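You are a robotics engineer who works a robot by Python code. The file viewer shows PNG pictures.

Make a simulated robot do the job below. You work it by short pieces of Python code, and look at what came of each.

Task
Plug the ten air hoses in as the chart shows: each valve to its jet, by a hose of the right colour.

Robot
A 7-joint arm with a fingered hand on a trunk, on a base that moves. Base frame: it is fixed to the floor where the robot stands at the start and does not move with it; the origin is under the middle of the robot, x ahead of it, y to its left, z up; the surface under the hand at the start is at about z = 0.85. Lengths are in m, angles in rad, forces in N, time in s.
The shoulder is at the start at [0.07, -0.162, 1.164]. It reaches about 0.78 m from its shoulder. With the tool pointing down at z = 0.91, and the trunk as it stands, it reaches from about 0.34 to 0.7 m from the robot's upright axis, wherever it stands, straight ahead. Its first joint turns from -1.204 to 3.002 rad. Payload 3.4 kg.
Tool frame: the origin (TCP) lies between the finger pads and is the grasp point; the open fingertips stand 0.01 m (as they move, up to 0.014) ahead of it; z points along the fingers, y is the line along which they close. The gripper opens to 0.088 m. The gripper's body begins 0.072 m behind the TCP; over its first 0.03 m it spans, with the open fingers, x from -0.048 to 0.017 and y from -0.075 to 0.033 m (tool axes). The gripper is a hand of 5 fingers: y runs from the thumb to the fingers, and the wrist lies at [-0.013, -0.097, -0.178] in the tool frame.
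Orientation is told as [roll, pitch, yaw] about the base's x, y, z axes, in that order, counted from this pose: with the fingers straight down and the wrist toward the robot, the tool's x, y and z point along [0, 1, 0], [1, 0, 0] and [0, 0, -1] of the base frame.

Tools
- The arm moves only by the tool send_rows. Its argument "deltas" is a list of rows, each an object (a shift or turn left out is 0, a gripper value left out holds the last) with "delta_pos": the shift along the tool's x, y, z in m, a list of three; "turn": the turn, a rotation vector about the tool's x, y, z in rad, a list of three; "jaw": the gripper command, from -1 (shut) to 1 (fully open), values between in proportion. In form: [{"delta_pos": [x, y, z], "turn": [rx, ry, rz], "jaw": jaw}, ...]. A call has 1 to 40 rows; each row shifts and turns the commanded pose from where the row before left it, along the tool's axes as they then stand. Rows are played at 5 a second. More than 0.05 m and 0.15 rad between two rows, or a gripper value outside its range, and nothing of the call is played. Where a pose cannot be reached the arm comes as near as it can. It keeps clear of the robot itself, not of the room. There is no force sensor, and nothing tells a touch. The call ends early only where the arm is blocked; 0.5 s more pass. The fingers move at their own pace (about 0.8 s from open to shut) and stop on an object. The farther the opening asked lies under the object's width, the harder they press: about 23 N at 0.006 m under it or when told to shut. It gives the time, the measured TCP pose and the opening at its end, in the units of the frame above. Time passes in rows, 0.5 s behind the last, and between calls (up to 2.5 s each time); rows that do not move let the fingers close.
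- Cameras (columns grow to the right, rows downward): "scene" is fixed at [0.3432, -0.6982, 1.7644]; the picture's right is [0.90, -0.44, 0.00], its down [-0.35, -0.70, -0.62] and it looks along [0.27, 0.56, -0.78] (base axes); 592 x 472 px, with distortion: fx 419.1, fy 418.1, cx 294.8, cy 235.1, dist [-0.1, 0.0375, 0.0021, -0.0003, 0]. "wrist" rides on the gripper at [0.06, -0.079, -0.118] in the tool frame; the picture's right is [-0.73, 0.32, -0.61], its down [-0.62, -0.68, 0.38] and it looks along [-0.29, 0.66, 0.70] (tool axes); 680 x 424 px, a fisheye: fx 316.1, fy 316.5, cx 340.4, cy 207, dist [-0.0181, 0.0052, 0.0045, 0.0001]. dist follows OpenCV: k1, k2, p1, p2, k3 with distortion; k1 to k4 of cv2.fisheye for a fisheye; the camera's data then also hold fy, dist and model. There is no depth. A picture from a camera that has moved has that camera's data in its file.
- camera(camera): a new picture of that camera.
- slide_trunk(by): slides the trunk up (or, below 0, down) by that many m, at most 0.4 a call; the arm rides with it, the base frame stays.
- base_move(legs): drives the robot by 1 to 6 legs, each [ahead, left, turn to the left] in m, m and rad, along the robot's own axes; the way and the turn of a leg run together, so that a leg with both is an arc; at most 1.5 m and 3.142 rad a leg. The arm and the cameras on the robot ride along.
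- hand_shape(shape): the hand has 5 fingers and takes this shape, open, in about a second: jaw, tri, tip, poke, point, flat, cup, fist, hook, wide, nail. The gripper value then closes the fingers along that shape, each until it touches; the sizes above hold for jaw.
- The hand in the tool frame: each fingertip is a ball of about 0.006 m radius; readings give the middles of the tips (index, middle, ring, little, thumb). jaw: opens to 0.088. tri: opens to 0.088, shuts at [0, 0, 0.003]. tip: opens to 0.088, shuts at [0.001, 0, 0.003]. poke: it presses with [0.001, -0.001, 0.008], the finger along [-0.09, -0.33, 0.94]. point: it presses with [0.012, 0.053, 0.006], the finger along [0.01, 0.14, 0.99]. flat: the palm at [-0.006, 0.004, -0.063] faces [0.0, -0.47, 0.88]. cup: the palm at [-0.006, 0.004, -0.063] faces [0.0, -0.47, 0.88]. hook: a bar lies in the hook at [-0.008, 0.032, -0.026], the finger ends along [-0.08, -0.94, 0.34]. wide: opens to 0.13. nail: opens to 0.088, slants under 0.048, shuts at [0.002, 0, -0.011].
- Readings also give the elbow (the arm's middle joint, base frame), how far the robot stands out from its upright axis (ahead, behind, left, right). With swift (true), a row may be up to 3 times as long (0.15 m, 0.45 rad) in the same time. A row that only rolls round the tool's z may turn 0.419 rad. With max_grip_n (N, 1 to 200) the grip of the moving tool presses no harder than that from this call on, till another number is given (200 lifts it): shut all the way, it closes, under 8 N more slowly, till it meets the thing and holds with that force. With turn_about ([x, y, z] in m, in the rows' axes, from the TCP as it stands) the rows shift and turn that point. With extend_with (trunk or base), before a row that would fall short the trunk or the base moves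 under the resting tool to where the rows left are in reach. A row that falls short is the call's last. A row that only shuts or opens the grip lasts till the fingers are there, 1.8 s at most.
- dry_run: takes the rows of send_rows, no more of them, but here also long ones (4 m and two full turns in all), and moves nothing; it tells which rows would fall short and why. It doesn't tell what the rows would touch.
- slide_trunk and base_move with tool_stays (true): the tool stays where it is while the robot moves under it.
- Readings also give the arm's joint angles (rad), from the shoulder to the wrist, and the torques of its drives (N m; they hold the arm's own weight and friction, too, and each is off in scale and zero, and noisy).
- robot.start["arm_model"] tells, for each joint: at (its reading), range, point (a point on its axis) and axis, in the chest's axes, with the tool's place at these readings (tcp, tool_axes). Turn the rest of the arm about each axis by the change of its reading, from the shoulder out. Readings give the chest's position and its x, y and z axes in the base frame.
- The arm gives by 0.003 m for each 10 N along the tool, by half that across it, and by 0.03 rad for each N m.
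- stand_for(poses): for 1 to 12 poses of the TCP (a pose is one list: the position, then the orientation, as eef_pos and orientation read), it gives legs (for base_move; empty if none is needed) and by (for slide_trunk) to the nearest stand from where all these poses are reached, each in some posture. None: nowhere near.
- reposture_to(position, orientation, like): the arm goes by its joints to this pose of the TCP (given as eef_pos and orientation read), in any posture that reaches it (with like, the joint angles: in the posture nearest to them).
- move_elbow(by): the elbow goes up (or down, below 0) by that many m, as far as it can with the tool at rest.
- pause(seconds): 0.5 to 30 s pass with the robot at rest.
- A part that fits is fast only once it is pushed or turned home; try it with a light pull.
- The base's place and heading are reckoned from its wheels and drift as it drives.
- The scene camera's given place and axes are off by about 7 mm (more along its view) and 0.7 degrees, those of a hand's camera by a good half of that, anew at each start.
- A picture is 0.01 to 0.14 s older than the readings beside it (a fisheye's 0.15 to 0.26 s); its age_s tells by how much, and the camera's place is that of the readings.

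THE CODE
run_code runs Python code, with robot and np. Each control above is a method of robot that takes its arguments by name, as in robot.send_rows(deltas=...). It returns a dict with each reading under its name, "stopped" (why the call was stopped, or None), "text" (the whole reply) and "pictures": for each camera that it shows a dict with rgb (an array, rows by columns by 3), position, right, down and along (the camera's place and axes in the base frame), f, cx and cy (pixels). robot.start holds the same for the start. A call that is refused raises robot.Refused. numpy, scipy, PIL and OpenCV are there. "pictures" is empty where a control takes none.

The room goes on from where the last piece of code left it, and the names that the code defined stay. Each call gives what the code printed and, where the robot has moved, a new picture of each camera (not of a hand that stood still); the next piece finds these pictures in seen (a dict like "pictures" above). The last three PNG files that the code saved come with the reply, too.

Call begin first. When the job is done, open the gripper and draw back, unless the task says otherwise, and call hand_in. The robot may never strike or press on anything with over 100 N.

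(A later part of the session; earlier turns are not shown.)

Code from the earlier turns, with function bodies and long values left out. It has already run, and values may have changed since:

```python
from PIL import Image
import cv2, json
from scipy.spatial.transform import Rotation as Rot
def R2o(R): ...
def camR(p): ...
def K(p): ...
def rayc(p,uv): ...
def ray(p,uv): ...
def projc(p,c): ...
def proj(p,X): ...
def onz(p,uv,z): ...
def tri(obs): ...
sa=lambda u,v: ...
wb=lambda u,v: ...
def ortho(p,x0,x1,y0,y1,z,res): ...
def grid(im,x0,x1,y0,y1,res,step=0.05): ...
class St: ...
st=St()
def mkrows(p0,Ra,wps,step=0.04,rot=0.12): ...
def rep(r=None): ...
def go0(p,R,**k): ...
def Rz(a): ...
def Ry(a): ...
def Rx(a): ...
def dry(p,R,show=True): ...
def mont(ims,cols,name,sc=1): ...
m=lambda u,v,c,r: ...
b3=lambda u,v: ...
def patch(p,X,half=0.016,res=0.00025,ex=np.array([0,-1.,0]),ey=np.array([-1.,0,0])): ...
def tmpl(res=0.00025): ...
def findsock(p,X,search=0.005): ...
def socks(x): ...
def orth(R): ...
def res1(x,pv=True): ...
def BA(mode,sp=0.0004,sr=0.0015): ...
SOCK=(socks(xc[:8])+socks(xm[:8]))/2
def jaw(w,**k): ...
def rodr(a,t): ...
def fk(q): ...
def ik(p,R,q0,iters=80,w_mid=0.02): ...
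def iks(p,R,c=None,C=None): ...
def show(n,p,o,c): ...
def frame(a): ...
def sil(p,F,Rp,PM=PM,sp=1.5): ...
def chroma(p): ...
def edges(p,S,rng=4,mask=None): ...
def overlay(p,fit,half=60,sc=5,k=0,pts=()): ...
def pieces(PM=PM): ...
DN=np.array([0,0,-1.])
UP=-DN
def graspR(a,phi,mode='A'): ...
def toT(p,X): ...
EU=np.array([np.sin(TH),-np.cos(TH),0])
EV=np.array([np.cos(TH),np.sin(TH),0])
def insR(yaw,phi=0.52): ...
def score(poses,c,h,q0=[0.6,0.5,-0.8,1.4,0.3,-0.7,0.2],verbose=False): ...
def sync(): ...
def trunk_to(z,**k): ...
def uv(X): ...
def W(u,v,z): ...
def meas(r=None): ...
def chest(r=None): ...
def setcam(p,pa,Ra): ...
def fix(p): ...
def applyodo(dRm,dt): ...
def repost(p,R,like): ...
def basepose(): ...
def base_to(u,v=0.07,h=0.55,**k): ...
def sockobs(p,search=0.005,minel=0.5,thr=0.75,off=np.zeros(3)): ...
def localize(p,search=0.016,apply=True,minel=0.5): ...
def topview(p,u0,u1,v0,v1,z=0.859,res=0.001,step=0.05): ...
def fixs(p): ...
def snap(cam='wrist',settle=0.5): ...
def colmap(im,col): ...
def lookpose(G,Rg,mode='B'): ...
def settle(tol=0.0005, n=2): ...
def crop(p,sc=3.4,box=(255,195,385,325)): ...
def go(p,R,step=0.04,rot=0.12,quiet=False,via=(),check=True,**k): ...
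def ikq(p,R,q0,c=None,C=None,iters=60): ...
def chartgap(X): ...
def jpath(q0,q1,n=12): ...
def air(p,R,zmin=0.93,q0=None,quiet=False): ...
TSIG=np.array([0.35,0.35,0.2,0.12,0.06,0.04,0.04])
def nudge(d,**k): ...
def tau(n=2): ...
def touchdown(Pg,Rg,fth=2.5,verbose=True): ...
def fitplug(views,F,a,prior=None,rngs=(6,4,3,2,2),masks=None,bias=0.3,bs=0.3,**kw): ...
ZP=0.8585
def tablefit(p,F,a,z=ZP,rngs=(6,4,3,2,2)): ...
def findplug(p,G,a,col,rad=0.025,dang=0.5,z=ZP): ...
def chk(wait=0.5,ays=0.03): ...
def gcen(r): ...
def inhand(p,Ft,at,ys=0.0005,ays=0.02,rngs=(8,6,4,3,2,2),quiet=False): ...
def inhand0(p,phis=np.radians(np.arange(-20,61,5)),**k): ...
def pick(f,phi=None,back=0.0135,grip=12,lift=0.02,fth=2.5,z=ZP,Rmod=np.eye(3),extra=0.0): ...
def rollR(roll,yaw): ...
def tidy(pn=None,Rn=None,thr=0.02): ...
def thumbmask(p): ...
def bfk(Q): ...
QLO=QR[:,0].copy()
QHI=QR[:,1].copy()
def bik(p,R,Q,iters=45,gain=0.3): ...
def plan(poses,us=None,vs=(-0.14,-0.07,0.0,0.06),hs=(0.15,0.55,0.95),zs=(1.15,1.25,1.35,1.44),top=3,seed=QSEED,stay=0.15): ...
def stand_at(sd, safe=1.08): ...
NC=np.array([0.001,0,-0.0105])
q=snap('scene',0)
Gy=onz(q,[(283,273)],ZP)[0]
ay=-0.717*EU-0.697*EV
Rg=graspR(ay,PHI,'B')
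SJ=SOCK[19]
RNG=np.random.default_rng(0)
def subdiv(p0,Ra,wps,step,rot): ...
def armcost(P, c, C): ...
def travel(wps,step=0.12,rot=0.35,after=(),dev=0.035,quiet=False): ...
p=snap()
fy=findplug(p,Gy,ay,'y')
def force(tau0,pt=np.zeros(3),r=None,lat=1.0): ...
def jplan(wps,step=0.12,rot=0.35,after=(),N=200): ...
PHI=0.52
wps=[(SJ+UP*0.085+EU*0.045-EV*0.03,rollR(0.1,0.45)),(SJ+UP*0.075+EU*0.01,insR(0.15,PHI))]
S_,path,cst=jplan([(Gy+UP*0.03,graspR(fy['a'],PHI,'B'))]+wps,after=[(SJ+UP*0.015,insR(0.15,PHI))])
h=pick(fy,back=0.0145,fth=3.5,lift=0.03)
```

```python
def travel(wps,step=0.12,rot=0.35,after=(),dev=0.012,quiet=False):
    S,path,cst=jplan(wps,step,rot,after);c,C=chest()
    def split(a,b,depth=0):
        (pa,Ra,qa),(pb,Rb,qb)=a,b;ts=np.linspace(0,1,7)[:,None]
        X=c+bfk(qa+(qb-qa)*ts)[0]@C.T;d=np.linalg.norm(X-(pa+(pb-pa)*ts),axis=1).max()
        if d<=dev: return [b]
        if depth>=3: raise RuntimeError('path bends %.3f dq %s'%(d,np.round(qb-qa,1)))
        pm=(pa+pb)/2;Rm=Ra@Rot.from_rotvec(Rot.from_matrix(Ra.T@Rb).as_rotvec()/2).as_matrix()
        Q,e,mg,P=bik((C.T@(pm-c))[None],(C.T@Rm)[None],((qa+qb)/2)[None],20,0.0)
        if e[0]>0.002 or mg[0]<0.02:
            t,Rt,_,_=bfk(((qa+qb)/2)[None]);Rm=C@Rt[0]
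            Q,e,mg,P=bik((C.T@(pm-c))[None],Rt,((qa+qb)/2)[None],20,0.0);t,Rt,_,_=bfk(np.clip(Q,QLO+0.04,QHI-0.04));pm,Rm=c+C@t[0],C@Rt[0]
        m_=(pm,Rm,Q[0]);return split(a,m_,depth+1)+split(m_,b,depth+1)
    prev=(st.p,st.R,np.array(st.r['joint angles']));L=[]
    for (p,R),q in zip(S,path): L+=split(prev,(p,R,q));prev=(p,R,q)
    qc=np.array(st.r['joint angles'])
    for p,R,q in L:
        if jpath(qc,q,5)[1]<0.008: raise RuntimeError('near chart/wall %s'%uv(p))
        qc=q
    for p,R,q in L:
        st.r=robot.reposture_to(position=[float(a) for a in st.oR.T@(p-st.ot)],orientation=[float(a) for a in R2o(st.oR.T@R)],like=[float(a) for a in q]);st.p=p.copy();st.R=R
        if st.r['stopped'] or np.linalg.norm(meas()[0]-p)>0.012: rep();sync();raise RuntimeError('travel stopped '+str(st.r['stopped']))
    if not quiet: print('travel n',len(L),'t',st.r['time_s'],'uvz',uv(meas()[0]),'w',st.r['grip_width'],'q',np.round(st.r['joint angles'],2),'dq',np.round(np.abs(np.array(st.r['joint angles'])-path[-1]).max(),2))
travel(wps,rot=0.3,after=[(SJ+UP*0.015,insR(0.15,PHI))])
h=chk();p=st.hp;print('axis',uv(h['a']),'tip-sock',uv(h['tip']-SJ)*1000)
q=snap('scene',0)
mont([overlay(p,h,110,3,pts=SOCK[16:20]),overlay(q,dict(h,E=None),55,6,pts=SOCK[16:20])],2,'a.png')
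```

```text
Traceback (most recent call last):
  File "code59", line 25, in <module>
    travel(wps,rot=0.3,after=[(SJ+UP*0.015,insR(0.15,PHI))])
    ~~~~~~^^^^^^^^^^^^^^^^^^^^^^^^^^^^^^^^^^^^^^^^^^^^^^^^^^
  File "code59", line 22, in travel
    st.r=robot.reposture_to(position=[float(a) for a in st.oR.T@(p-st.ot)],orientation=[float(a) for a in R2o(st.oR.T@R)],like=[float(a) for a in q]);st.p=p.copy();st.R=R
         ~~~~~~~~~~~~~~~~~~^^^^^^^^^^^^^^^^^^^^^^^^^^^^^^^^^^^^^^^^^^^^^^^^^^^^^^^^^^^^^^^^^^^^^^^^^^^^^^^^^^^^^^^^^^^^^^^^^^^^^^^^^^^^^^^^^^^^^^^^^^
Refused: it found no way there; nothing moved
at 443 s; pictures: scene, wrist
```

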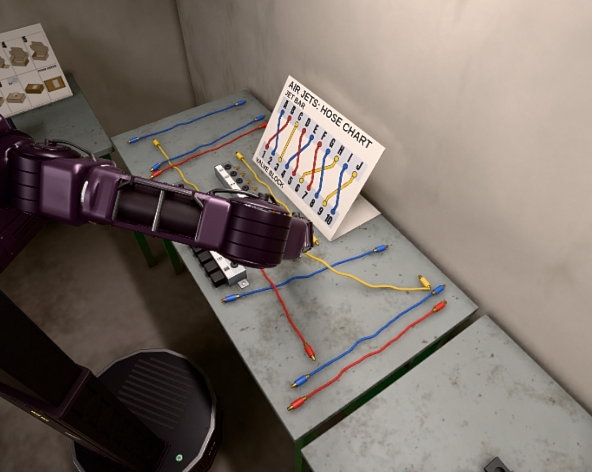

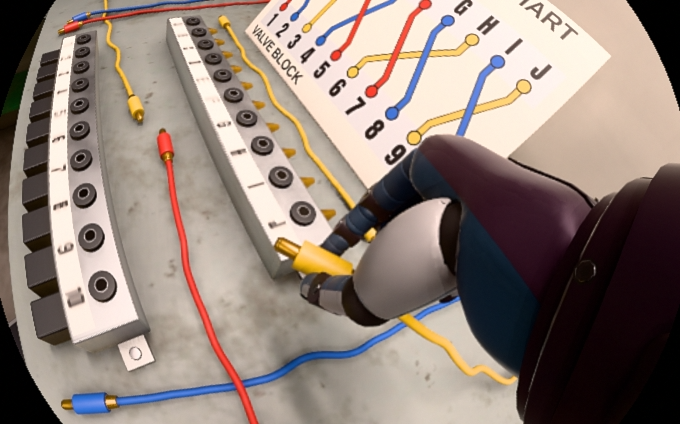

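```python
print(st.r['joint angles'],uv(st.p),R2o(st.R),st.r['elbow'],chest()[0],basepose())
S_,path,cst=jplan(wps[1:],rot=0.3,after=[(SJ+UP*0.015,insR(0.15,PHI))]);print(np.round(path,2))
for p_,R_ in S_: print(dry(p_,R_,False)['text'].split('\n')[0])
po=[list(st.oR.T@(p_-st.ot))+list(R2o(st.oR.T@R_)) for p_,R_ in [S_[-1],(SJ+UP*0.015,insR(0.15,PHI))]]
print(robot.stand_for(poses=[[float(a) for a in b] for b in po])['text'])
```

```text
[0.948, 1.517, -1.813, 1.614, -0.293, 0.136, 2.101] [0.2038 0.5674 0.9638] [0.31   0.0172 0.7518] [0.4444, -0.3512, 1.333] [ 0.0399 -0.0976  1.3619] (array([ 0.0338, -0.0943,  0.    ]), np.float64(0.7908109335589741))
[[ 0.42  1.48 -1.14  1.79  0.66 -0.44  1.03]
 [-0.12  1.09 -0.24  1.88  0.45 -1.09  0.7 ]
 [ 0.05  0.21  0.31  1.85 -0.25 -1.38 -0.17]
 [ 0.16 -0.02  0.35  1.72 -0.76 -1.22 -0.22]
 [ 0.25 -0.1   0.34  1.47 -1.24 -1.12 -0.01]]
would fall short: row 1 (row 1: joint 3, 7 at its end (1 is at the shoulder); short by 0.009 m and 0.192 rad; another posture of the arm reaches the last pose; with extend_with the robot looks for a place from which the rows are in reach)
would fall short: row 1 (row 1: joint 3, 7 at its end (1 is at the shoulder); short by 0.023 m and 0.471 rad; another posture of the arm reaches the last pose; with extend_with the robot looks for a place from which the rows are in reach)
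would fall short: row 1 (row 1: joint 3, 7 at its end (1 is at the shoulder); short by 0.036 m and 0.768 rad; another posture of the arm reaches the last pose; with extend_with the robot looks for a place from which the rows are in reach)
would fall short: row 1 (row 1: joint 3, 7 at its end (1 is at the shoulder); short by 0.049 m and 1.047 rad; another posture of the arm reaches the last pose; with extend_with the robot looks for a place from which the rows are in reach)
would fall short: row 1 (row 1: joint 3, 7 at its end (1 is at the shoulder); short by 0.063 m and 1.326 rad; another posture of the arm reaches the last pose; with extend_with the robot looks for a place from which the rows are in reach)
legs: []
by: -0.1
at 443 s; pictures: scene, wrist
```

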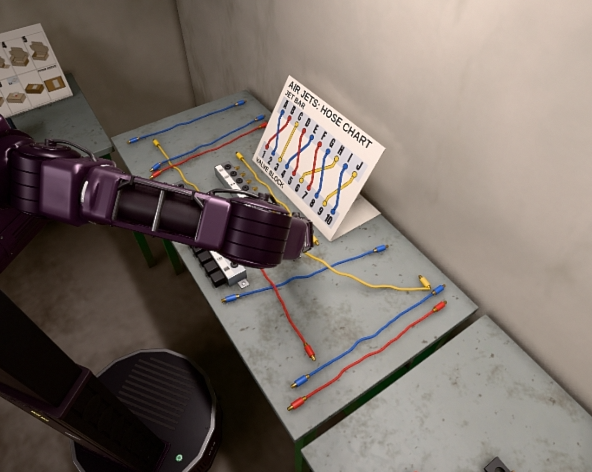

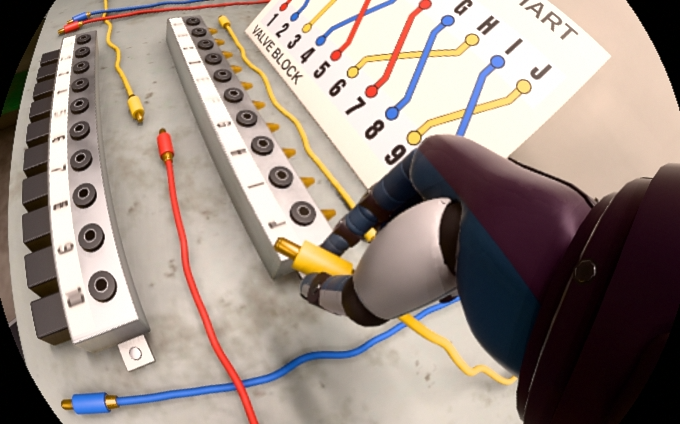

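```python
def runpath(L):
    skipped=0
    for k,(p,R,q) in enumerate(L):
        try:
            st.r=robot.reposture_to(position=[float(a) for a in st.oR.T@(p-st.ot)],orientation=[float(a) for a in R2o(st.oR.T@R)],like=[float(a) for a in q])
        except robot.Refused as ex:
            print('refused',k,len(L),np.round(q,2));skipped+=1
            if skipped>2 or k==len(L)-1: raise
            continue
        skipped=0;st.p=p.copy();st.R=R
        if np.abs(np.array(st.r['joint angles'])-q).max()>0.4: print('  got',np.round(st.r['joint angles'],2),'for',np.round(q,2),'trunk',st.r['chest position'][2])
        if st.r['stopped'] or np.linalg.norm(meas()[0]-p)>0.012: rep();sync();raise RuntimeError('travel stopped '+str(st.r['stopped']))
def mkpath(wps,step=0.12,rot=0.35,after=(),dev=0.012):
    S,path,cst=jplan(wps,step,rot,after);c,C=chest()
    def split(a,b,depth=0):
        (pa,Ra,qa),(pb,Rb,qb)=a,b;ts=np.linspace(0,1,7)[:,None]
        X=c+bfk(qa+(qb-qa)*ts)[0]@C.T;d=np.linalg.norm(X-(pa+(pb-pa)*ts),axis=1).max()
        if d<=dev: return [b]
        if depth>=3: raise RuntimeError('path bends %.3f dq %s'%(d,np.round(qb-qa,1)))
        pm=(pa+pb)/2;Rm=Ra@Rot.from_rotvec(Rot.from_matrix(Ra.T@Rb).as_rotvec()/2).as_matrix()
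        Q,e,mg,P=bik((C.T@(pm-c))[None],(C.T@Rm)[None],((qa+qb)/2)[None],20,0.0)
        if e[0]>0.002 or mg[0]<0.05:
            t,Rt,_,_=bfk(((qa+qb)/2)[None])
            Q,e,mg,P=bik((C.T@(pm-c))[None],Rt,((qa+qb)/2)[None],20,0.0);Q=np.clip(Q,QLO+0.06,QHI-0.06);t,Rt,_,_=bfk(Q);pm,Rm=c+C@t[0],C@Rt[0]
        m_=(pm,Rm,Q[0]);return split(a,m_,depth+1)+split(m_,b,depth+1)
    prev=(st.p,st.R,np.array(st.r['joint angles']));L=[]
    for (p,R),q in zip(S,path): L+=split(prev,(p,R,q));prev=(p,R,q)
    qc=np.array(st.r['joint angles'])
    for p,R,q in L:
        if jpath(qc,q,5)[1]<0.008: raise RuntimeError('near chart/wall %s'%uv(p))
        qc=q
    return L
def travel(wps,step=0.12,rot=0.35,after=(),dev=0.012,quiet=False):
    L=mkpath(wps,step,rot,after,dev);runpath(L)
    if not quiet: print('travel n',len(L),'t',st.r['time_s'],'uvz',uv(meas()[0]),'w',st.r['grip_width'],'q',np.round(st.r['joint angles'],2),'trunk',st.r['chest position'][2])
travel([(SJ+UP*0.09+EU*0.01,insR(0.15,PHI))],rot=0.3,after=[(SJ+UP*0.015,insR(0.15,PHI))],dev=0.02)
h=chk();p=st.hp;print('axis',uv(h['a']),'tip-sock',uv(h['tip']-SJ)*1000)
q=snap('scene',0)
mont([overlay(p,h,110,3,pts=SOCK[16:20]),overlay(q,dict(h,E=None),55,6,pts=SOCK[16:20])],2,'a.png')
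```

```text
refused 0 8 [ 0.97  1.52 -1.78  1.72  0.96 -0.18  0.81]
refused 1 8 [ 0.42  1.49 -1.13  1.8   0.67 -0.44  1.03]
refused 2 8 [ 0.05  1.38 -0.65  1.86  0.58 -0.74  0.97]
Traceback (most recent call last):
  File "code61", line 37, in <module>
    travel([(SJ+UP*0.09+EU*0.01,insR(0.15,PHI))],rot=0.3,after=[(SJ+UP*0.015,insR(0.15,PHI))],dev=0.02)
    ~~~~~~^^^^^^^^^^^^^^^^^^^^^^^^^^^^^^^^^^^^^^^^^^^^^^^^^^^^^^^^^^^^^^^^^^^^^^^^^^^^^^^^^^^^^^^^^^^^^
  File "code61", line 35, in travel
    L=mkpath(wps,step,rot,after,dev);runpath(L)
                                     ~~~~~~~^^^
  File "code61", line 6, in runpath
    st.r=robot.reposture_to(position=[float(a) for a in st.oR.T@(p-st.ot)],orientation=[float(a) for a in R2o(st.oR.T@R)],like=[float(a) for a in q])
         ~~~~~~~~~~~~~~~~~~^^^^^^^^^^^^^^^^^^^^^^^^^^^^^^^^^^^^^^^^^^^^^^^^^^^^^^^^^^^^^^^^^^^^^^^^^^^^^^^^^^^^^^^^^^^^^^^^^^^^^^^^^^^^^^^^^^^^^^^^^^
Refused: it found no way there; nothing moved
at 443 s; pictures: scene, wrist
```

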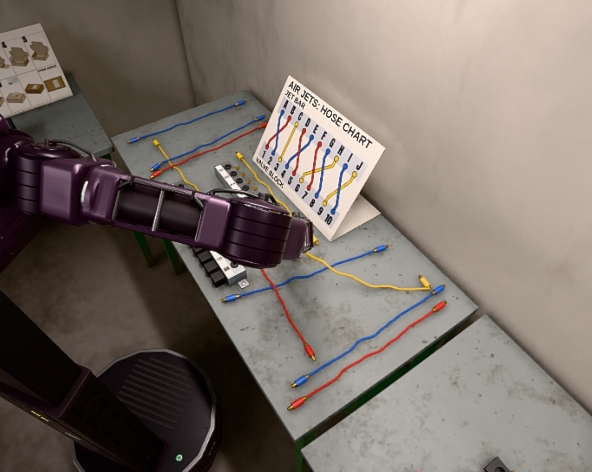

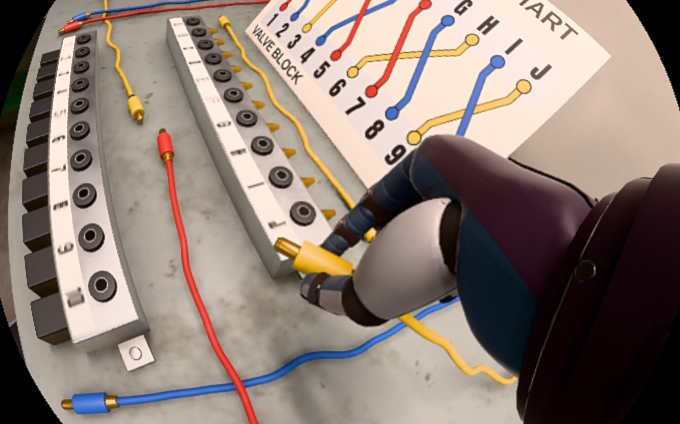

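```python
go(st.p+UP*0.05,st.R,step=0.012);chk()
travel([(SJ+UP*0.13+EU*0.01,insR(0.15,PHI))],rot=0.3,after=[(SJ+UP*0.015,insR(0.15,PHI))],dev=0.02)
h=chk();p=st.hp;print('axis',uv(h['a']),'tip-sock',uv(h['tip']-SJ)*1000)
q=snap('scene',0)
mont([overlay(p,h,110,3,pts=SOCK[16:20]),overlay(q,dict(h,E=None),55,6,pts=SOCK[16:20])],2,'a.png')
```

```text
t 445.1 uvz [0.2025 0.5686 1.0144] err [1.  1.5 0.6] w 0.0097 q [ 1.06  1.63 -1.77  1.74 -1.03  0.23  2.84]
inhand tip [24.8 -3.1 -5.6] ay -0.039 phi -22.0 back 12.1 off [0.4 0.  1. ] n 65 rms 0.34 w 0.0095
  got [ 0.88  1.63 -1.6   1.76 -1.24  0.22  3.05] for [-0.28  1.7  -0.54  1.76 -0.76  0.1   2.66] trunk 1.3619
  got [ 0.71  1.49 -1.56  1.63 -1.26  0.09  3.04] for [-0.52  1.78 -0.39  1.79  0.2   0.02  1.76] trunk 1.4231
refused 2 12 [ 0.06  1.65 -0.78  1.84  1.15 -0.25  0.68]
refused 3 12 [ 0.3   1.6  -0.94  1.91  0.82 -0.5   0.94]
refused 4 12 [-0.09  1.5  -0.44  1.97  0.69 -0.78  0.96]
Traceback (most recent call last):
  File "code62", line 3, in <module>
    travel([(SJ+UP*0.13+EU*0.01,insR(0.15,PHI))],rot=0.3,after=[(SJ+UP*0.015,insR(0.15,PHI))],dev=0.02)
    ~~~~~~^^^^^^^^^^^^^^^^^^^^^^^^^^^^^^^^^^^^^^^^^^^^^^^^^^^^^^^^^^^^^^^^^^^^^^^^^^^^^^^^^^^^^^^^^^^^^
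  File "code61", line 35, in travel
    L=mkpath(wps,step,rot,after,dev);runpath(L)
                                     ~~~~~~~^^^
  File "code61", line 6, in runpath
    st.r=robot.reposture_to(position=[float(a) for a in st.oR.T@(p-st.ot)],orientation=[float(a) for a in R2o(st.oR.T@R)],like=[float(a) for a in q])
         ~~~~~~~~~~~~~~~~~~^^^^^^^^^^^^^^^^^^^^^^^^^^^^^^^^^^^^^^^^^^^^^^^^^^^^^^^^^^^^^^^^^^^^^^^^^^^^^^^^^^^^^^^^^^^^^^^^^^^^^^^^^^^^^^^^^^^^^^^^^^
Refused: it found no way there; nothing moved
at 453 s; pictures: scene, wrist
```

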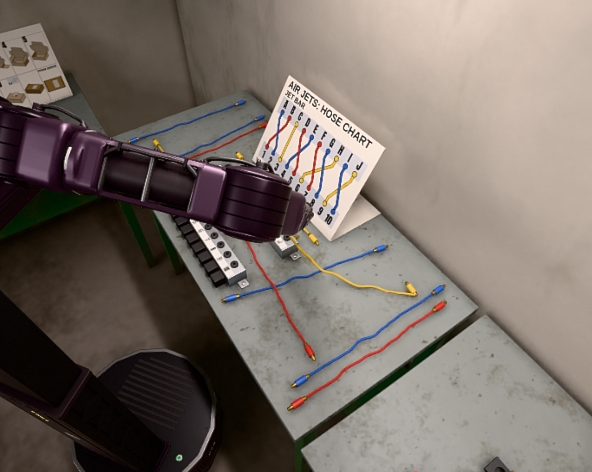

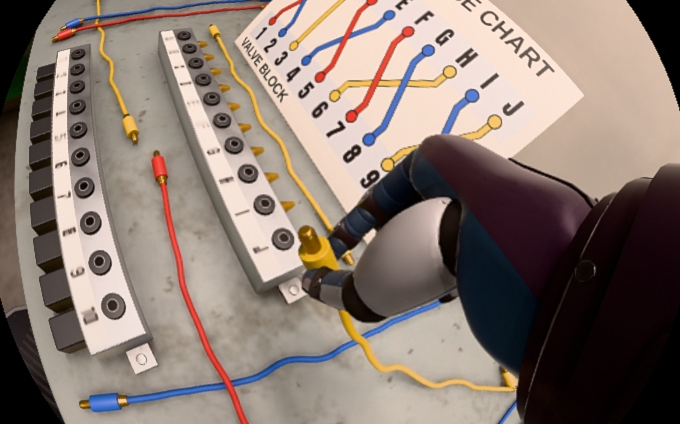

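```python
sync();b,th=basepose();print(uv(st.p),b@EU,b@EV)
base_to(b@EU+0.09,b@EV-0.04,th)
st.r=robot.slide_trunk(by=float(0.885-st.p[2]));sync();print(uv(st.p))
jaw(0.034);st.r=robot.pause(seconds=1)
st.r=robot.slide_trunk(by=0.15);sync()
repost(W(0.36,0.55,1.12),rollR(0,0.3),[0.6,1.2,-0.8,1.6,0.9,-0.8,0.6])
```

```text
[0.2013 0.5704 1.0129] 0.09807448047929923 0.02036256886106925
base u,v,h [ 0.188 -0.013  0.796] stop None
[0.2914 0.5315 0.8832]
t 464.2 p [ 0.5938 -0.2804  1.119 ] o [0.003, 0.0, 0.456] w 0.0348 err [-0.7468 -0.1239 -1.    ] [0.0027 0.0013 0.0048] stop None
[0.496, 1.78, -1.243, 1.939, 0.536, -0.415, 1.377] [0.3917, -0.4745, 1.4769]
at 464 s; pictures: scene, wrist
```

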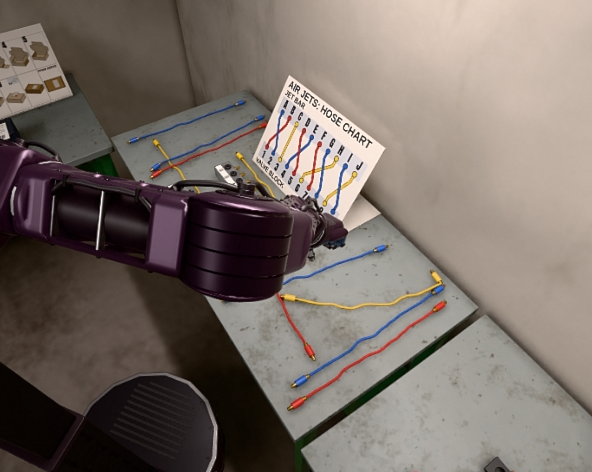

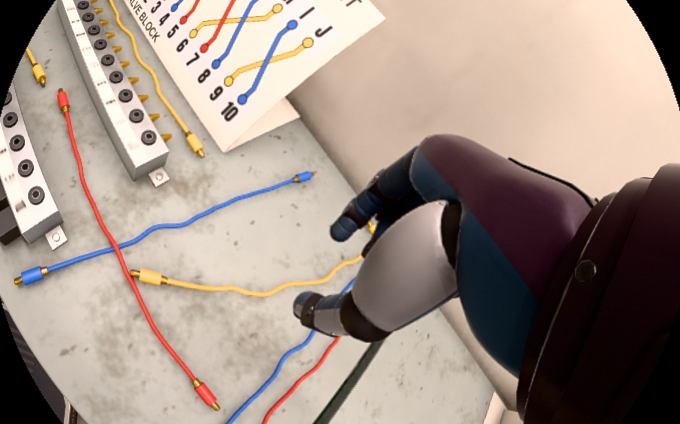

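```python
from scipy.sparse import coo_matrix
from scipy.sparse.csgraph import dijkstra
from scipy.ndimage import gaussian_filter,gaussian_filter1d,distance_transform_edt
ZH=0.8545
def rawtop(p,u0,u1,v0,v1,z,res):
    us=np.arange(u0,u1,res);vs=np.arange(v1,v0,-res);A,B=np.meshgrid(us,vs);P=A.reshape(-1,1)*EU+B.reshape(-1,1)*EV+UP*z
    q=proj(p,P).reshape(*A.shape,2).astype(np.float32);return cv2.remap(p['rgb'],q[...,0],q[...,1],cv2.INTER_LINEAR)
def trace(p,a,b,col,z=ZH,res=0.0015,mar=0.12):
    u0,u1=min(a[0],b[0])-mar,max(a[0],b[0])+mar;v0,v1=min(a[1],b[1])-mar,max(a[1],b[1])+mar
    M=gaussian_filter(colmap(rawtop(p,u0,u1,v0,v1,z,res),col),1.2);cost=1/(0.03+M**2);H,Wd=M.shape;idx=np.arange(H*Wd).reshape(H,Wd);r=[];c=[];w=[]
    for di,dj in((0,1),(1,0),(1,1),(1,-1)):
        A=idx[:H-di,max(0,-dj):Wd-max(0,dj)].ravel();B=A+di*Wd+dj;r.append(A);c.append(B);w.append((cost.ravel()[A]+cost.ravel()[B])*np.hypot(di,dj))
    Gm=coo_matrix((np.concatenate(w),(np.concatenate(r),np.concatenate(c))),shape=(H*Wd,)*2).tocsr()
    f=lambda q:idx[int(round((v1-q[1])/res)),int(round((q[0]-u0)/res))]
    d,pr=dijkstra(Gm,directed=False,indices=f(a),return_predecessors=True);k=f(b);L=[]
    while k>=0: L.append(k);k=pr[k]
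    L=np.array(L[::-1]);T_=np.c_[u0+L%Wd*res,v1-L//Wd*res];T_=gaussian_filter1d(T_,2.5,axis=0,mode='nearest')
    s_=np.r_[0,np.cumsum(np.linalg.norm(np.diff(T_,axis=0),axis=1))];return T_,s_
def along(T_,s_,s0,w=0.012):
    f=lambda s1:np.array([np.interp(s1,s_,T_[:,0]),np.interp(s1,s_,T_[:,1])]);d=f(s0+w)-f(s0-w);d/=np.linalg.norm(d);c=f(s0)
    return W(c[0],c[1],ZH),EU*d[0]+EV*d[1]
def hosefit(p,G,a,col,z=ZH,L=0.012,Wd=0.014):
    res=0.00025
    for it in range(2):
        b=np.cross(a,UP);n=int(max(L,Wd)/res);M=colmap(patch(p,np.array([G[0],G[1],z]),half=n*res+1e-9,res=res,ex=a,ey=b),col)
        g=np.arange(-n,n+1)*res;M=M*(abs(g)<Wd)[:,None];cols=np.where(abs(g)<L)[0];xs=[];ys=[];ws=[]
        for j in cols[::2]:
            m_=gaussian_filter1d(M[:,j],6)*np.exp(-(g/0.015)**2);i=m_.argmax();sel=abs(g-g[i])<0.006;s0=M[sel,j].sum()
            if s0*res>0.003: xs.append(g[j]);ys.append((M[sel,j]@g[sel])/s0);ws.append(s0*res)
        if len(xs)<10: raise RuntimeError('hose not found')
        k=np.polyfit(xs,ys,1);G=G+b*k[1];a=a+b*k[0];a/=np.linalg.norm(a);Wd=0.008
    return np.array([G[0],G[1],z]),a,np.median(ws),len(xs)
q=snap('scene',0)
e1=uv(onz(q,[(297,299)],ZP)[0]);e2=uv(onz(q,[(439,284)],ZP)[0]);T_,s_=trace(q,e1,e2,'y');print(e1,e2,s_[-1])
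Gh,ah=along(T_,s_,0.225);print(uv(Gh),uv(ah))
st.r=robot.hand_shape(shape='nail');jaw(0.018)
Rg=graspR(-ah,0,'B')
carry=[(Gh+UP*0.05,Rg),(Gh,Rg),(Gh+UP*0.3,Rg)]
stand,qs=plan(carry+[(W(0.11,0.52,1.18),rollR(0,1.3)),(W(0.14,0.56,1.09),rollR(0,1.3))],top=4)
im=topview(q,0.15,0.6,0.35,0.92,z=ZH)
for t in T_[::5]: cv2.circle(im,(int((t[0]-0.15)/0.001),int((0.92-t[1])/0.001)),1,(0,0,0),-1)
Image.fromarray(im).save('a.png')
```

```text
[0.3022 0.5399 0.8585] [0.4696 0.8721 0.8585] 0.38291612957660787
[0.4358 0.7194 0.8545] [0.4683 0.8836 0.    ]
stand [0.5115 0.06   0.95   1.35  ] m 0.38 [[0.5, 0.9, -0.7, 0.9, 1.6, -0.7, -0.7], [1.3, 0.6, -1.4, 1.4, 1.2, -0.9, 0.4]]
stand [0.5115 0.06   0.55   1.25  ] m 0.28 [[1.0, 0.6, -1.1, 0.9, 1.4, -0.9, -0.5], [1.6, 0.0, -1.5, 1.0, 1.5, -1.0, 0.1]]
stand [0.4115 0.06   0.55   1.25  ] m 0.24 [[1.0, 0.8, -1.0, 1.0, 1.6, -0.9, -0.7], [1.6, 0.4, -1.6, 1.5, 1.5, -1.0, 0.2]]
stand [0.5115 0.06   0.95   1.25  ] m 0.2 [[0.6, 1.2, -0.8, 1.3, 1.5, -0.7, -0.4], [1.6, 0.7, -1.6, 1.5, 1.4, -1.0, 0.4]]
at 467 s; pictures: scene, wrist, a.png
```

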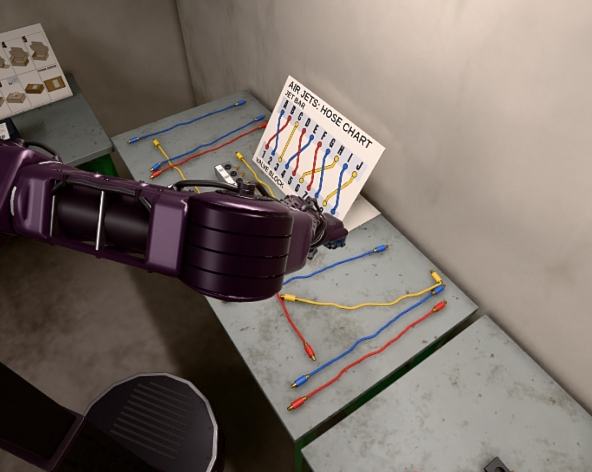

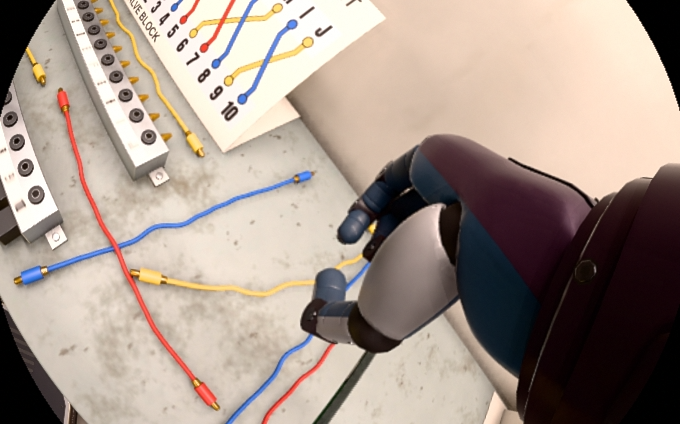

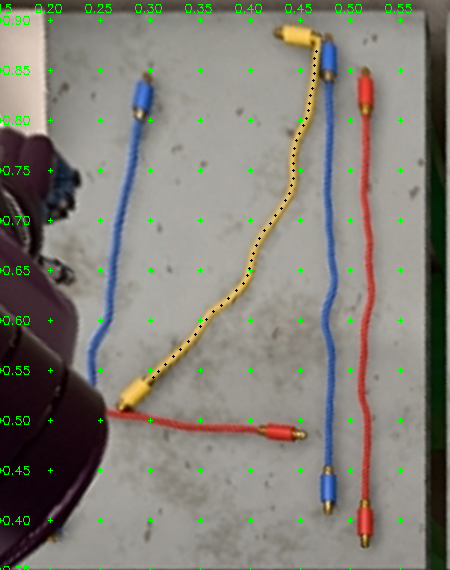

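```python
def nailpick(G,a,col,grip=6,lift=0.04,fth=3.0,z=ZH):
    # a: direction that tool x shall take
    Rg=graspR(a,0,'B')
    go(G+UP*0.035-a*0.025-Rg[:,1]*0.008,Rg,quiet=True);p=snap()
    G,a,wd,n=hosefit(p,G,a,col,z);Rg=graspR(a,0,'B');print('hose',uv(G),uv(a),round(wd,4),n)
    Pg=G-Rg@NC;Pg[2]=0.8475
    go(Pg+UP*0.02,Rg,step=0.02,quiet=True);go(Pg+UP*0.008,Rg,step=0.008,quiet=True);p=snap()
    G2,a2,wd,n=hosefit(p,G+a*0.008,a,col,z,L=0.008,Wd=0.007);ims=[crop(p,3,(255,195,395,345))]
    dy=(G2-a2*0.008-p['fp'])@Rg[:,1]-gcen(p['r'])[1]*0.5;print('dy',round(dy*1000,1),n)
    Pg=Pg+Rg[:,1]*np.clip(dy,-0.004,0.004)
    touchdown(Pg+UP*0.001,Rg,fth)
    jaw(0.0,max_grip_n=grip);p=snap(settle=1.0);ims.append(crop(p,3,(255,195,395,345)));w0=st.r['grip_width']
    go(st.p+UP*lift,Rg,step=0.008,quiet=True);p=snap();ims.append(crop(p,3,(255,195,395,345)));print('w',w0,st.r['grip_width'],np.array(st.r['fingertips'])[[0,4]].ravel())
    mont(ims,3,'a.png')
Gh,ah=along(T_,s_,0.21);Rg=graspR(-ah,0,'B')
go(W(0.36,0.50,1.2),st.R,quiet=True);stand_at([0.45,0.06,0.8,1.33])
travel([(Gh+UP*0.09,Rg)],after=[(Gh,Rg)],step=0.2,rot=0.6,dev=0.03)
nailpick(Gh,-ah,'y')
```

```text
base u,v,h [0.445 0.06  0.787] stop None
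travel n 2 t 476.2 uvz [0.4278 0.7065 0.9434] w 0.0182 q [ 0.6   1.02 -0.8   1.26  1.38 -0.71 -0.34] trunk 1.333
hose [0.4261 0.7078 0.8545] [-0.5656 -0.8247  0.    ] 0.008 48
dy -1.0 32
touch [(-2.6, -0.9), (-3.4, 1.3), (-4.2, 1.2), (-5.0, 3.1)] z 0.8452
w 0.0 0.0 [ 0.0038  0.0024 -0.009   0.002  -0.0139 -0.0105]
at 493 s; pictures: scene, wrist, a.png
```

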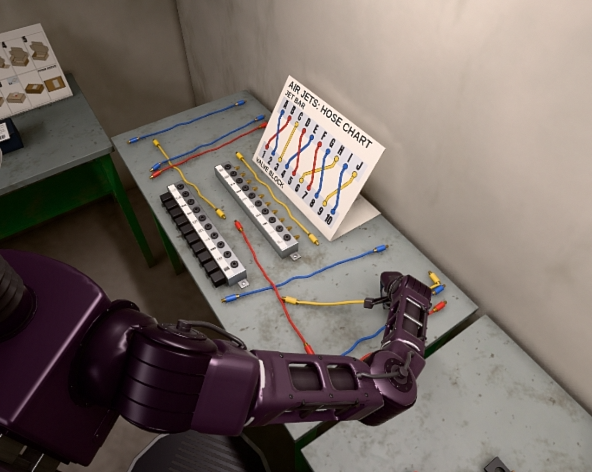

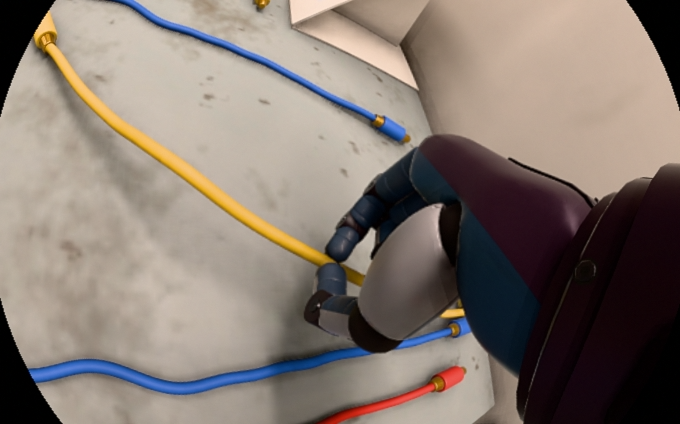

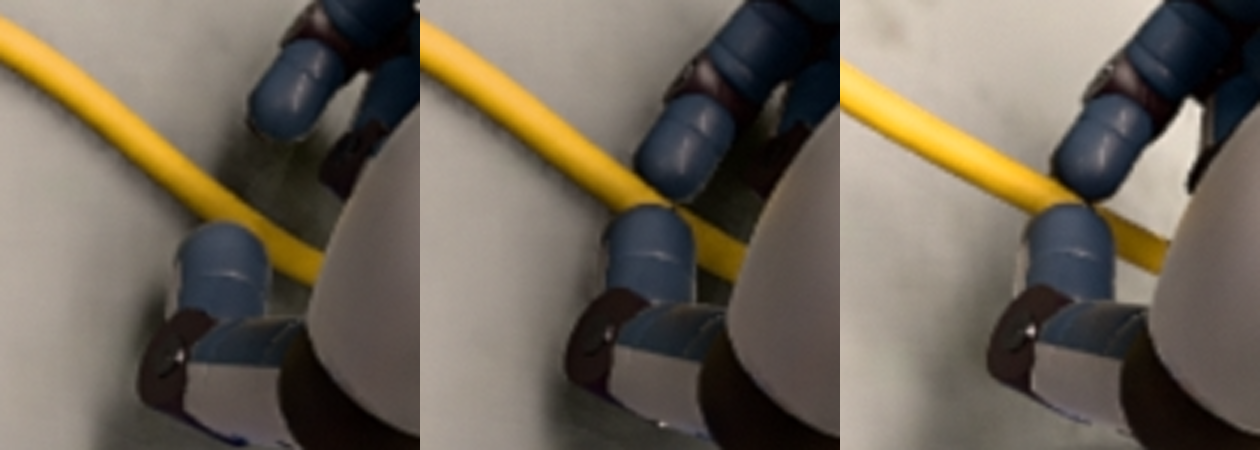

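```python
def smooth(p,R=None,T=None,vmax=0.08,**k):
    # one smooth, cosine-eased move by rows
    R=st.R if R is None else R;p=np.array(p,float);rv=Rot.from_matrix(st.R.T@R).as_rotvec();d=p-st.p
    T=T or max(1.6,2*np.linalg.norm(d)/vmax,2*np.linalg.norm(rv)/0.4);n=int(min(40,round(T*5)))
    t=np.arange(n+1)/n;f=t-np.sin(2*np.pi*t)/(2*np.pi);rows=[];Rk=st.R
    for df in np.diff(f):
        rows.append({'delta_pos':(Rk.T@(d*df)).tolist(),'turn':(rv*df).tolist()});Rk=Rk@Rot.from_rotvec(rv*df).as_matrix()
    if np.linalg.norm(d)>0.03 or np.linalg.norm(rv)>0.15:
        dd=dry(p,R,False)
        if not dd['text'].startswith('every'): print('DRY:',dd['text'].split('\n')[0]);raise RuntimeError('unreachable')
    st.r=robot.send_rows(deltas=rows,**k);st.p=p;st.R=R
    if st.r['stopped'] or np.linalg.norm(meas()[0]-p)>0.008: rep();sync();raise RuntimeError('stopped '+str(st.r['stopped']))
smooth(W(0.38,0.66,1.0));p=snap();ims=[crop(p,3,(255,195,395,345))]
smooth(W(0.36,0.64,1.14),rollR(0,1.2));seq=[]
for i in range(4): seq.append(snap(settle=0.5 if i<2 else 2.5))
q=snap('scene',0);print(st.r['joint angles'])
mont([crop(p,1.5,(100,150,420,400)) for p in seq],4,'a.png')
```

```text
[0.899, 1.129, -0.714, 1.761, 1.384, -1.197, -0.07]
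at 510 s; pictures: scene, wrist, a.png
```

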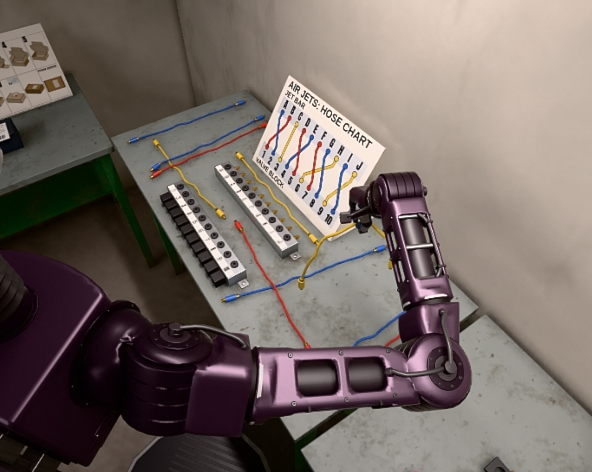

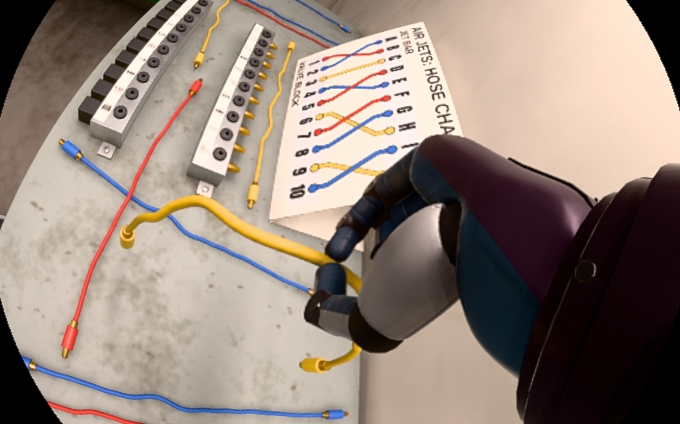

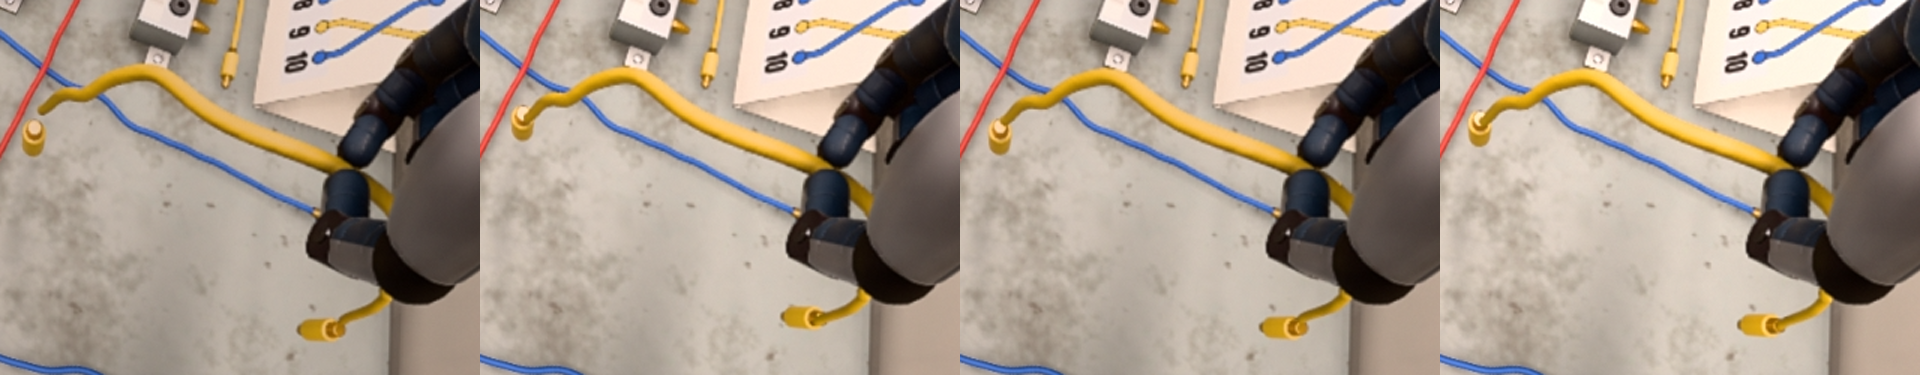

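```python
p=snap(settle=8);q=snap('scene',0)
def nadir(p,X): return [X+DN*t for t in (-0.06,-0.03,0.03,0.06)]
A1=tri([(p,(127,238)),(q,(302,284))]);print(uv(A1[0]),A1[1]);A2=tri([(p,(313,366)),(q,(391,264))]);print(uv(A2[0]),A2[1])
ims=[]
for X in (A1[0],A2[0]):
    f=fitplug([p],X+DN*0.013,DN,prior=lambda F,a:np.array([(F[2]-X[2]+0.013)/0.001]),rngs=(8,6,4,3,2));print(uv(f['F']),uv(f['a']),f['n'],f['rms'])
    ims+=[overlay(p,f,45,5,pts=nadir(p,f['F'])),overlay(q,dict(f,E=None),45,5,pts=nadir(q,f['F']))]
mont(ims,4,'a.png')
```

```text
[0.3229 0.5375 0.9591] [1.2498103118617574, 0.50092220978159]
[0.4055 0.7315 0.9854] [1.5400856452944858, 0.653417517196454]
[0.321  0.5367 0.9461] [ 0.0035  0.0003 -1.    ] 32 0.19143696832430426
[0.4047 0.7351 0.9727] [-0.0006  0.0092 -1.    ] 36 0.23608957478706571
at 518 s; pictures: scene, wrist, a.png
```

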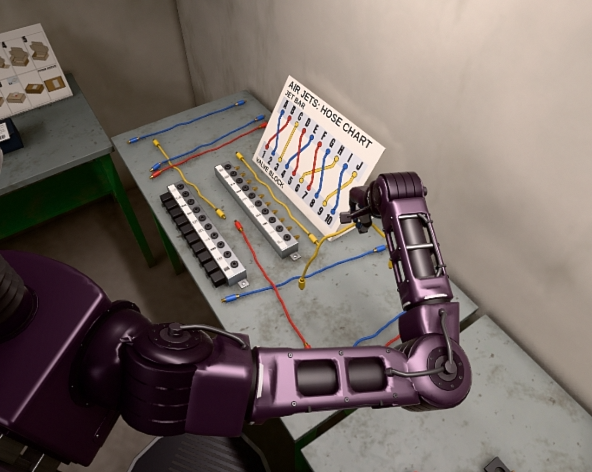

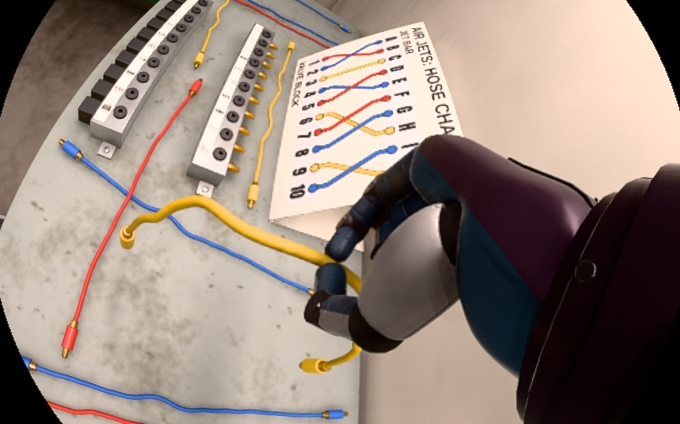

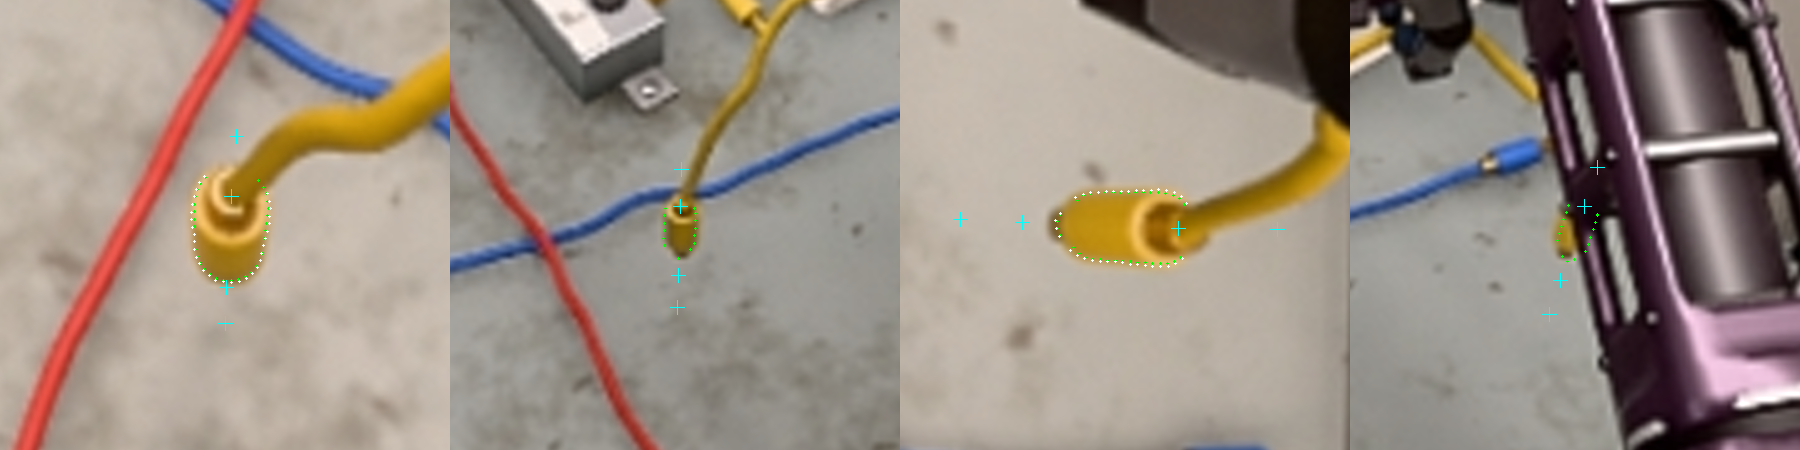

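```python
def hangfit(p,F,zs=0.0005,tilt=0.1,rngs=(8,6,4,3,2)):
    z=F[2]
    return fitplug([p],F,DN,prior=lambda F,a:np.array([(F[2]-z)/zs,a[0]/tilt,a[1]/tilt]),rngs=rngs,masks=[thumbmask(p)])
def hangfind(p,F,col,rad=0.03):
    # coarse search for an upright plug near F (height known)
    M=colmap(p['rgb'],col);c=proj(p,F)[0];S,H=sil(p,F,frame(DN));n=60
    T_=np.zeros((2*n+1,2*n+1),np.uint8);cv2.fillConvexPoly(T_,np.round((H[0]-c+n)*16).astype(np.int32),1,shift=4)
    ring=cv2.dilate(T_,np.ones((7,7),np.uint8))-cv2.dilate(T_,np.ones((3,3),np.uint8));Tm=T_.astype(np.float32)-ring*0.8*T_.sum()/ring.sum()
    cc=cv2.filter2D(M,-1,Tm,borderType=cv2.BORDER_CONSTANT);r=rad*p['f']/np.linalg.norm(F-p['position'])
    yy,xx=np.indices(cc.shape);cc[np.hypot(xx-c[0],yy-c[1])>r]=-1e9;i,j=np.unravel_index(cc.argmax(),cc.shape)
    return onz(p,[(j,i)],F[2])[0],cc[i,j]/T_.sum()
def hangmeas(off,col,n=3,wait=0.5,loc=True,rad=0.03):
    Fs=[]
    for i in range(n):
        p=snap(settle=wait if i==0 else 0.5)
        if loc and i==0: localize(p,search=0.008)
        F0,sc_=hangfind(p,p['fp']+off,col,rad);f=hangfit(p,F0,rngs=(4,3,2));Fs.append(np.r_[f['F'],f['a']])
    Fs=np.array(Fs);st.hp=p;st.h=f;F=Fs[:,:3].mean(0);a=Fs[:,3:].mean(0)
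    print('hang F',uv(F),'tilt',uv(a)[:2],'spread mm',np.round(np.ptp(Fs[:,:2],axis=0)*1000,1),'n',f['n'],'rms',round(f['rms'],2),'sc',round(sc_,2))
    return F,a,F-p['fp']
offN=W(0.321,0.5367,0.9461)-p['fp'];offF=W(0.4047,0.7351,0.9727)-p['fp'];print(uv(offN),uv(offF))
S9=SOCK[8];tgt=S9+UP*(0.0123+0.025)-offN;print(uv(tgt))
plan([(tgt,st.R),(tgt-UP*0.08-EV*0.04,st.R)],top=3)
smooth(W(0.36,0.55,1.16))
base_to(0.23,0.05,0.787)
smooth(tgt)
F,a,offN=hangmeas(offN,'y',n=4,wait=4);print('to socket mm',uv(F-S9)*1000);q=snap('scene',0)
mont([overlay(st.hp,st.h,45,5,pts=SOCK[7:10]),overlay(q,dict(st.h,E=None),45,5,pts=SOCK[7:10])],2,'a.png')
```

```text
[-0.0384 -0.103  -0.1948] [ 0.0453  0.0954 -0.1682]
[0.144  0.5543 1.1262]
stand [0.344 0.06  0.95  1.44 ] m 0.51 [[0.8, 1.1, -1.0, 1.9, 0.9, -0.9, 0.5], [0.6, 1.0, -1.1, 1.9, 0.6, -0.8, 0.6]]
stand [0.344 0.    0.95  1.44 ] m 0.56 [[0.8, 1.1, -1.0, 1.7, 1.1, -0.9, 0.2], [0.7, 1.0, -1.1, 1.7, 0.9, -0.7, 0.3]]
stand [0.344 0.    0.55  1.44 ] m 0.52 [[1.1, 0.5, -1.3, 1.4, 1.2, -0.9, 0.0], [0.9, 0.5, -1.3, 1.4, 1.0, -0.8, 0.1]]
base u,v,h [0.23  0.046 0.786] stop None
localize n 16 shift mm [-1.6032  0.1103] rot 0.0034 rms mm 0.19
hang F [0.1046 0.4491 0.9308] tilt [-0.0054  0.0064] spread mm [3.  1.7] n 34 rms 0.18 sc 0.87
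to socket mm [-1.0632 -2.1177 36.7285]
at 533 s; pictures: scene, wrist, a.png
```

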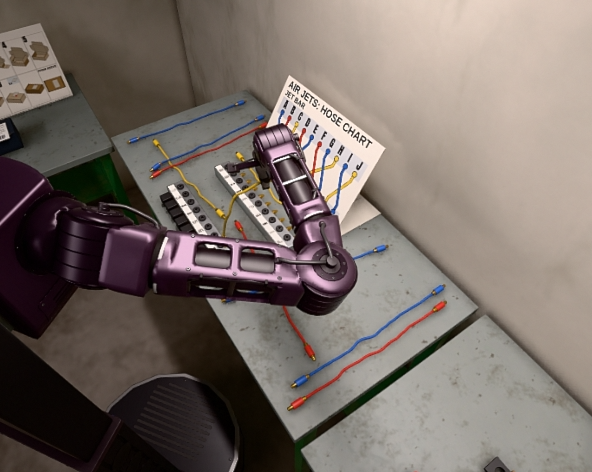

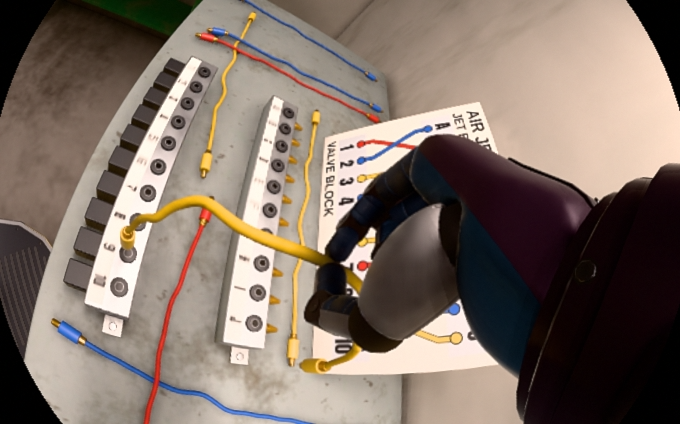

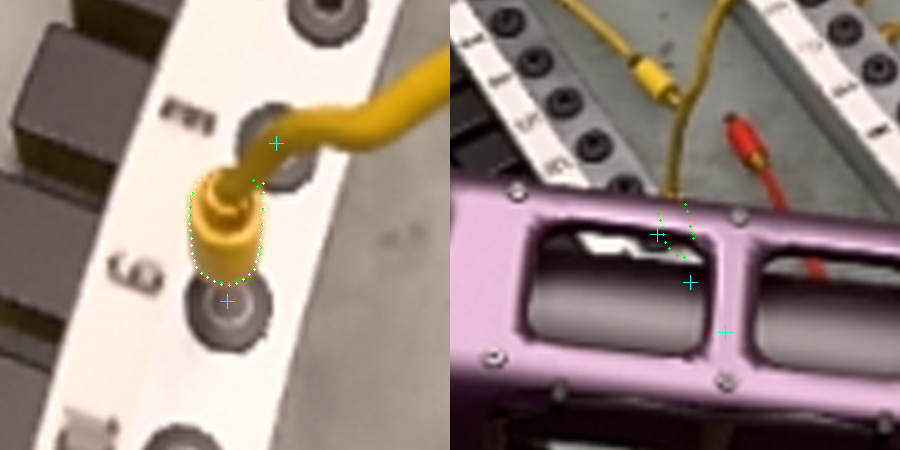

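```python
d=S9-F;d[2]=-0.012;smooth(st.p+d,T=2.4)
F,a,offN=hangmeas(offN,'y',n=4,wait=3,loc=False);print('to socket mm',uv(F-S9)*1000)
d=S9-F;d[2]=0;ims=[]
for k in range(8):
    smooth(st.p+d+DN*0.005,T=1.6);d=0*d
    p=snap(settle=0.5);Fp=p['fp']+offN;f=hangfit(p,hangfind(p,Fp,'y',0.015)[0],rngs=(4,3,2))
    print(k,'nominal F h',round((Fp[2]-S9[2])*1000,1),'uv off',np.round(uv(f['F']-S9)[:2]*1000,1),'tilt',np.round(uv(f['a'])[:2],2),'px',np.round(proj(p,f['F'])[0],1))
    ims.append(overlay(p,f,32,6,pts=[S9]))
mont(ims,4,'a.png')
```

```text
hang F [0.1067 0.4522 0.9189] tilt [-0.0004  0.0149] spread mm [0.1 0.1] n 34 rms 0.17 sc 0.88
to socket mm [ 1.0559  0.9344 24.7719]
0 nominal F h 18.8 uv off [0.5 0.4] tilt [-0.01  0.01] px [126.7 241.9]
1 nominal F h 12.9 uv off [-0.6  0.9] tilt [-0.02  0.01] px [127.2 241.6]
2 nominal F h 9.1 uv off [-0.1  0.6] tilt [-0.02  0.02] px [127.4 241.7]
3 nominal F h 3.1 uv off [-10.4  -3.1] tilt [-0.01  0.03] px [127.8 232.1]
4 nominal F h -2.2 uv off [-10.7  -2.6] tilt [0.02 0.04] px [127.1 229.6]
5 nominal F h -6.7 uv off [ -7.3 -15. ] tilt [ 0.03 -0.03] px [115.6 230.2]
6 nominal F h -13.1 uv off [-10.  -17.4] tilt [-0.    0.07] px [114.2 227. ]
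7 nominal F h -18.0 uv off [-12.  -20.4] tilt [-0.23 -0.06] px [113.1 223.4]
at 561 s; pictures: scene, wrist, a.png
```

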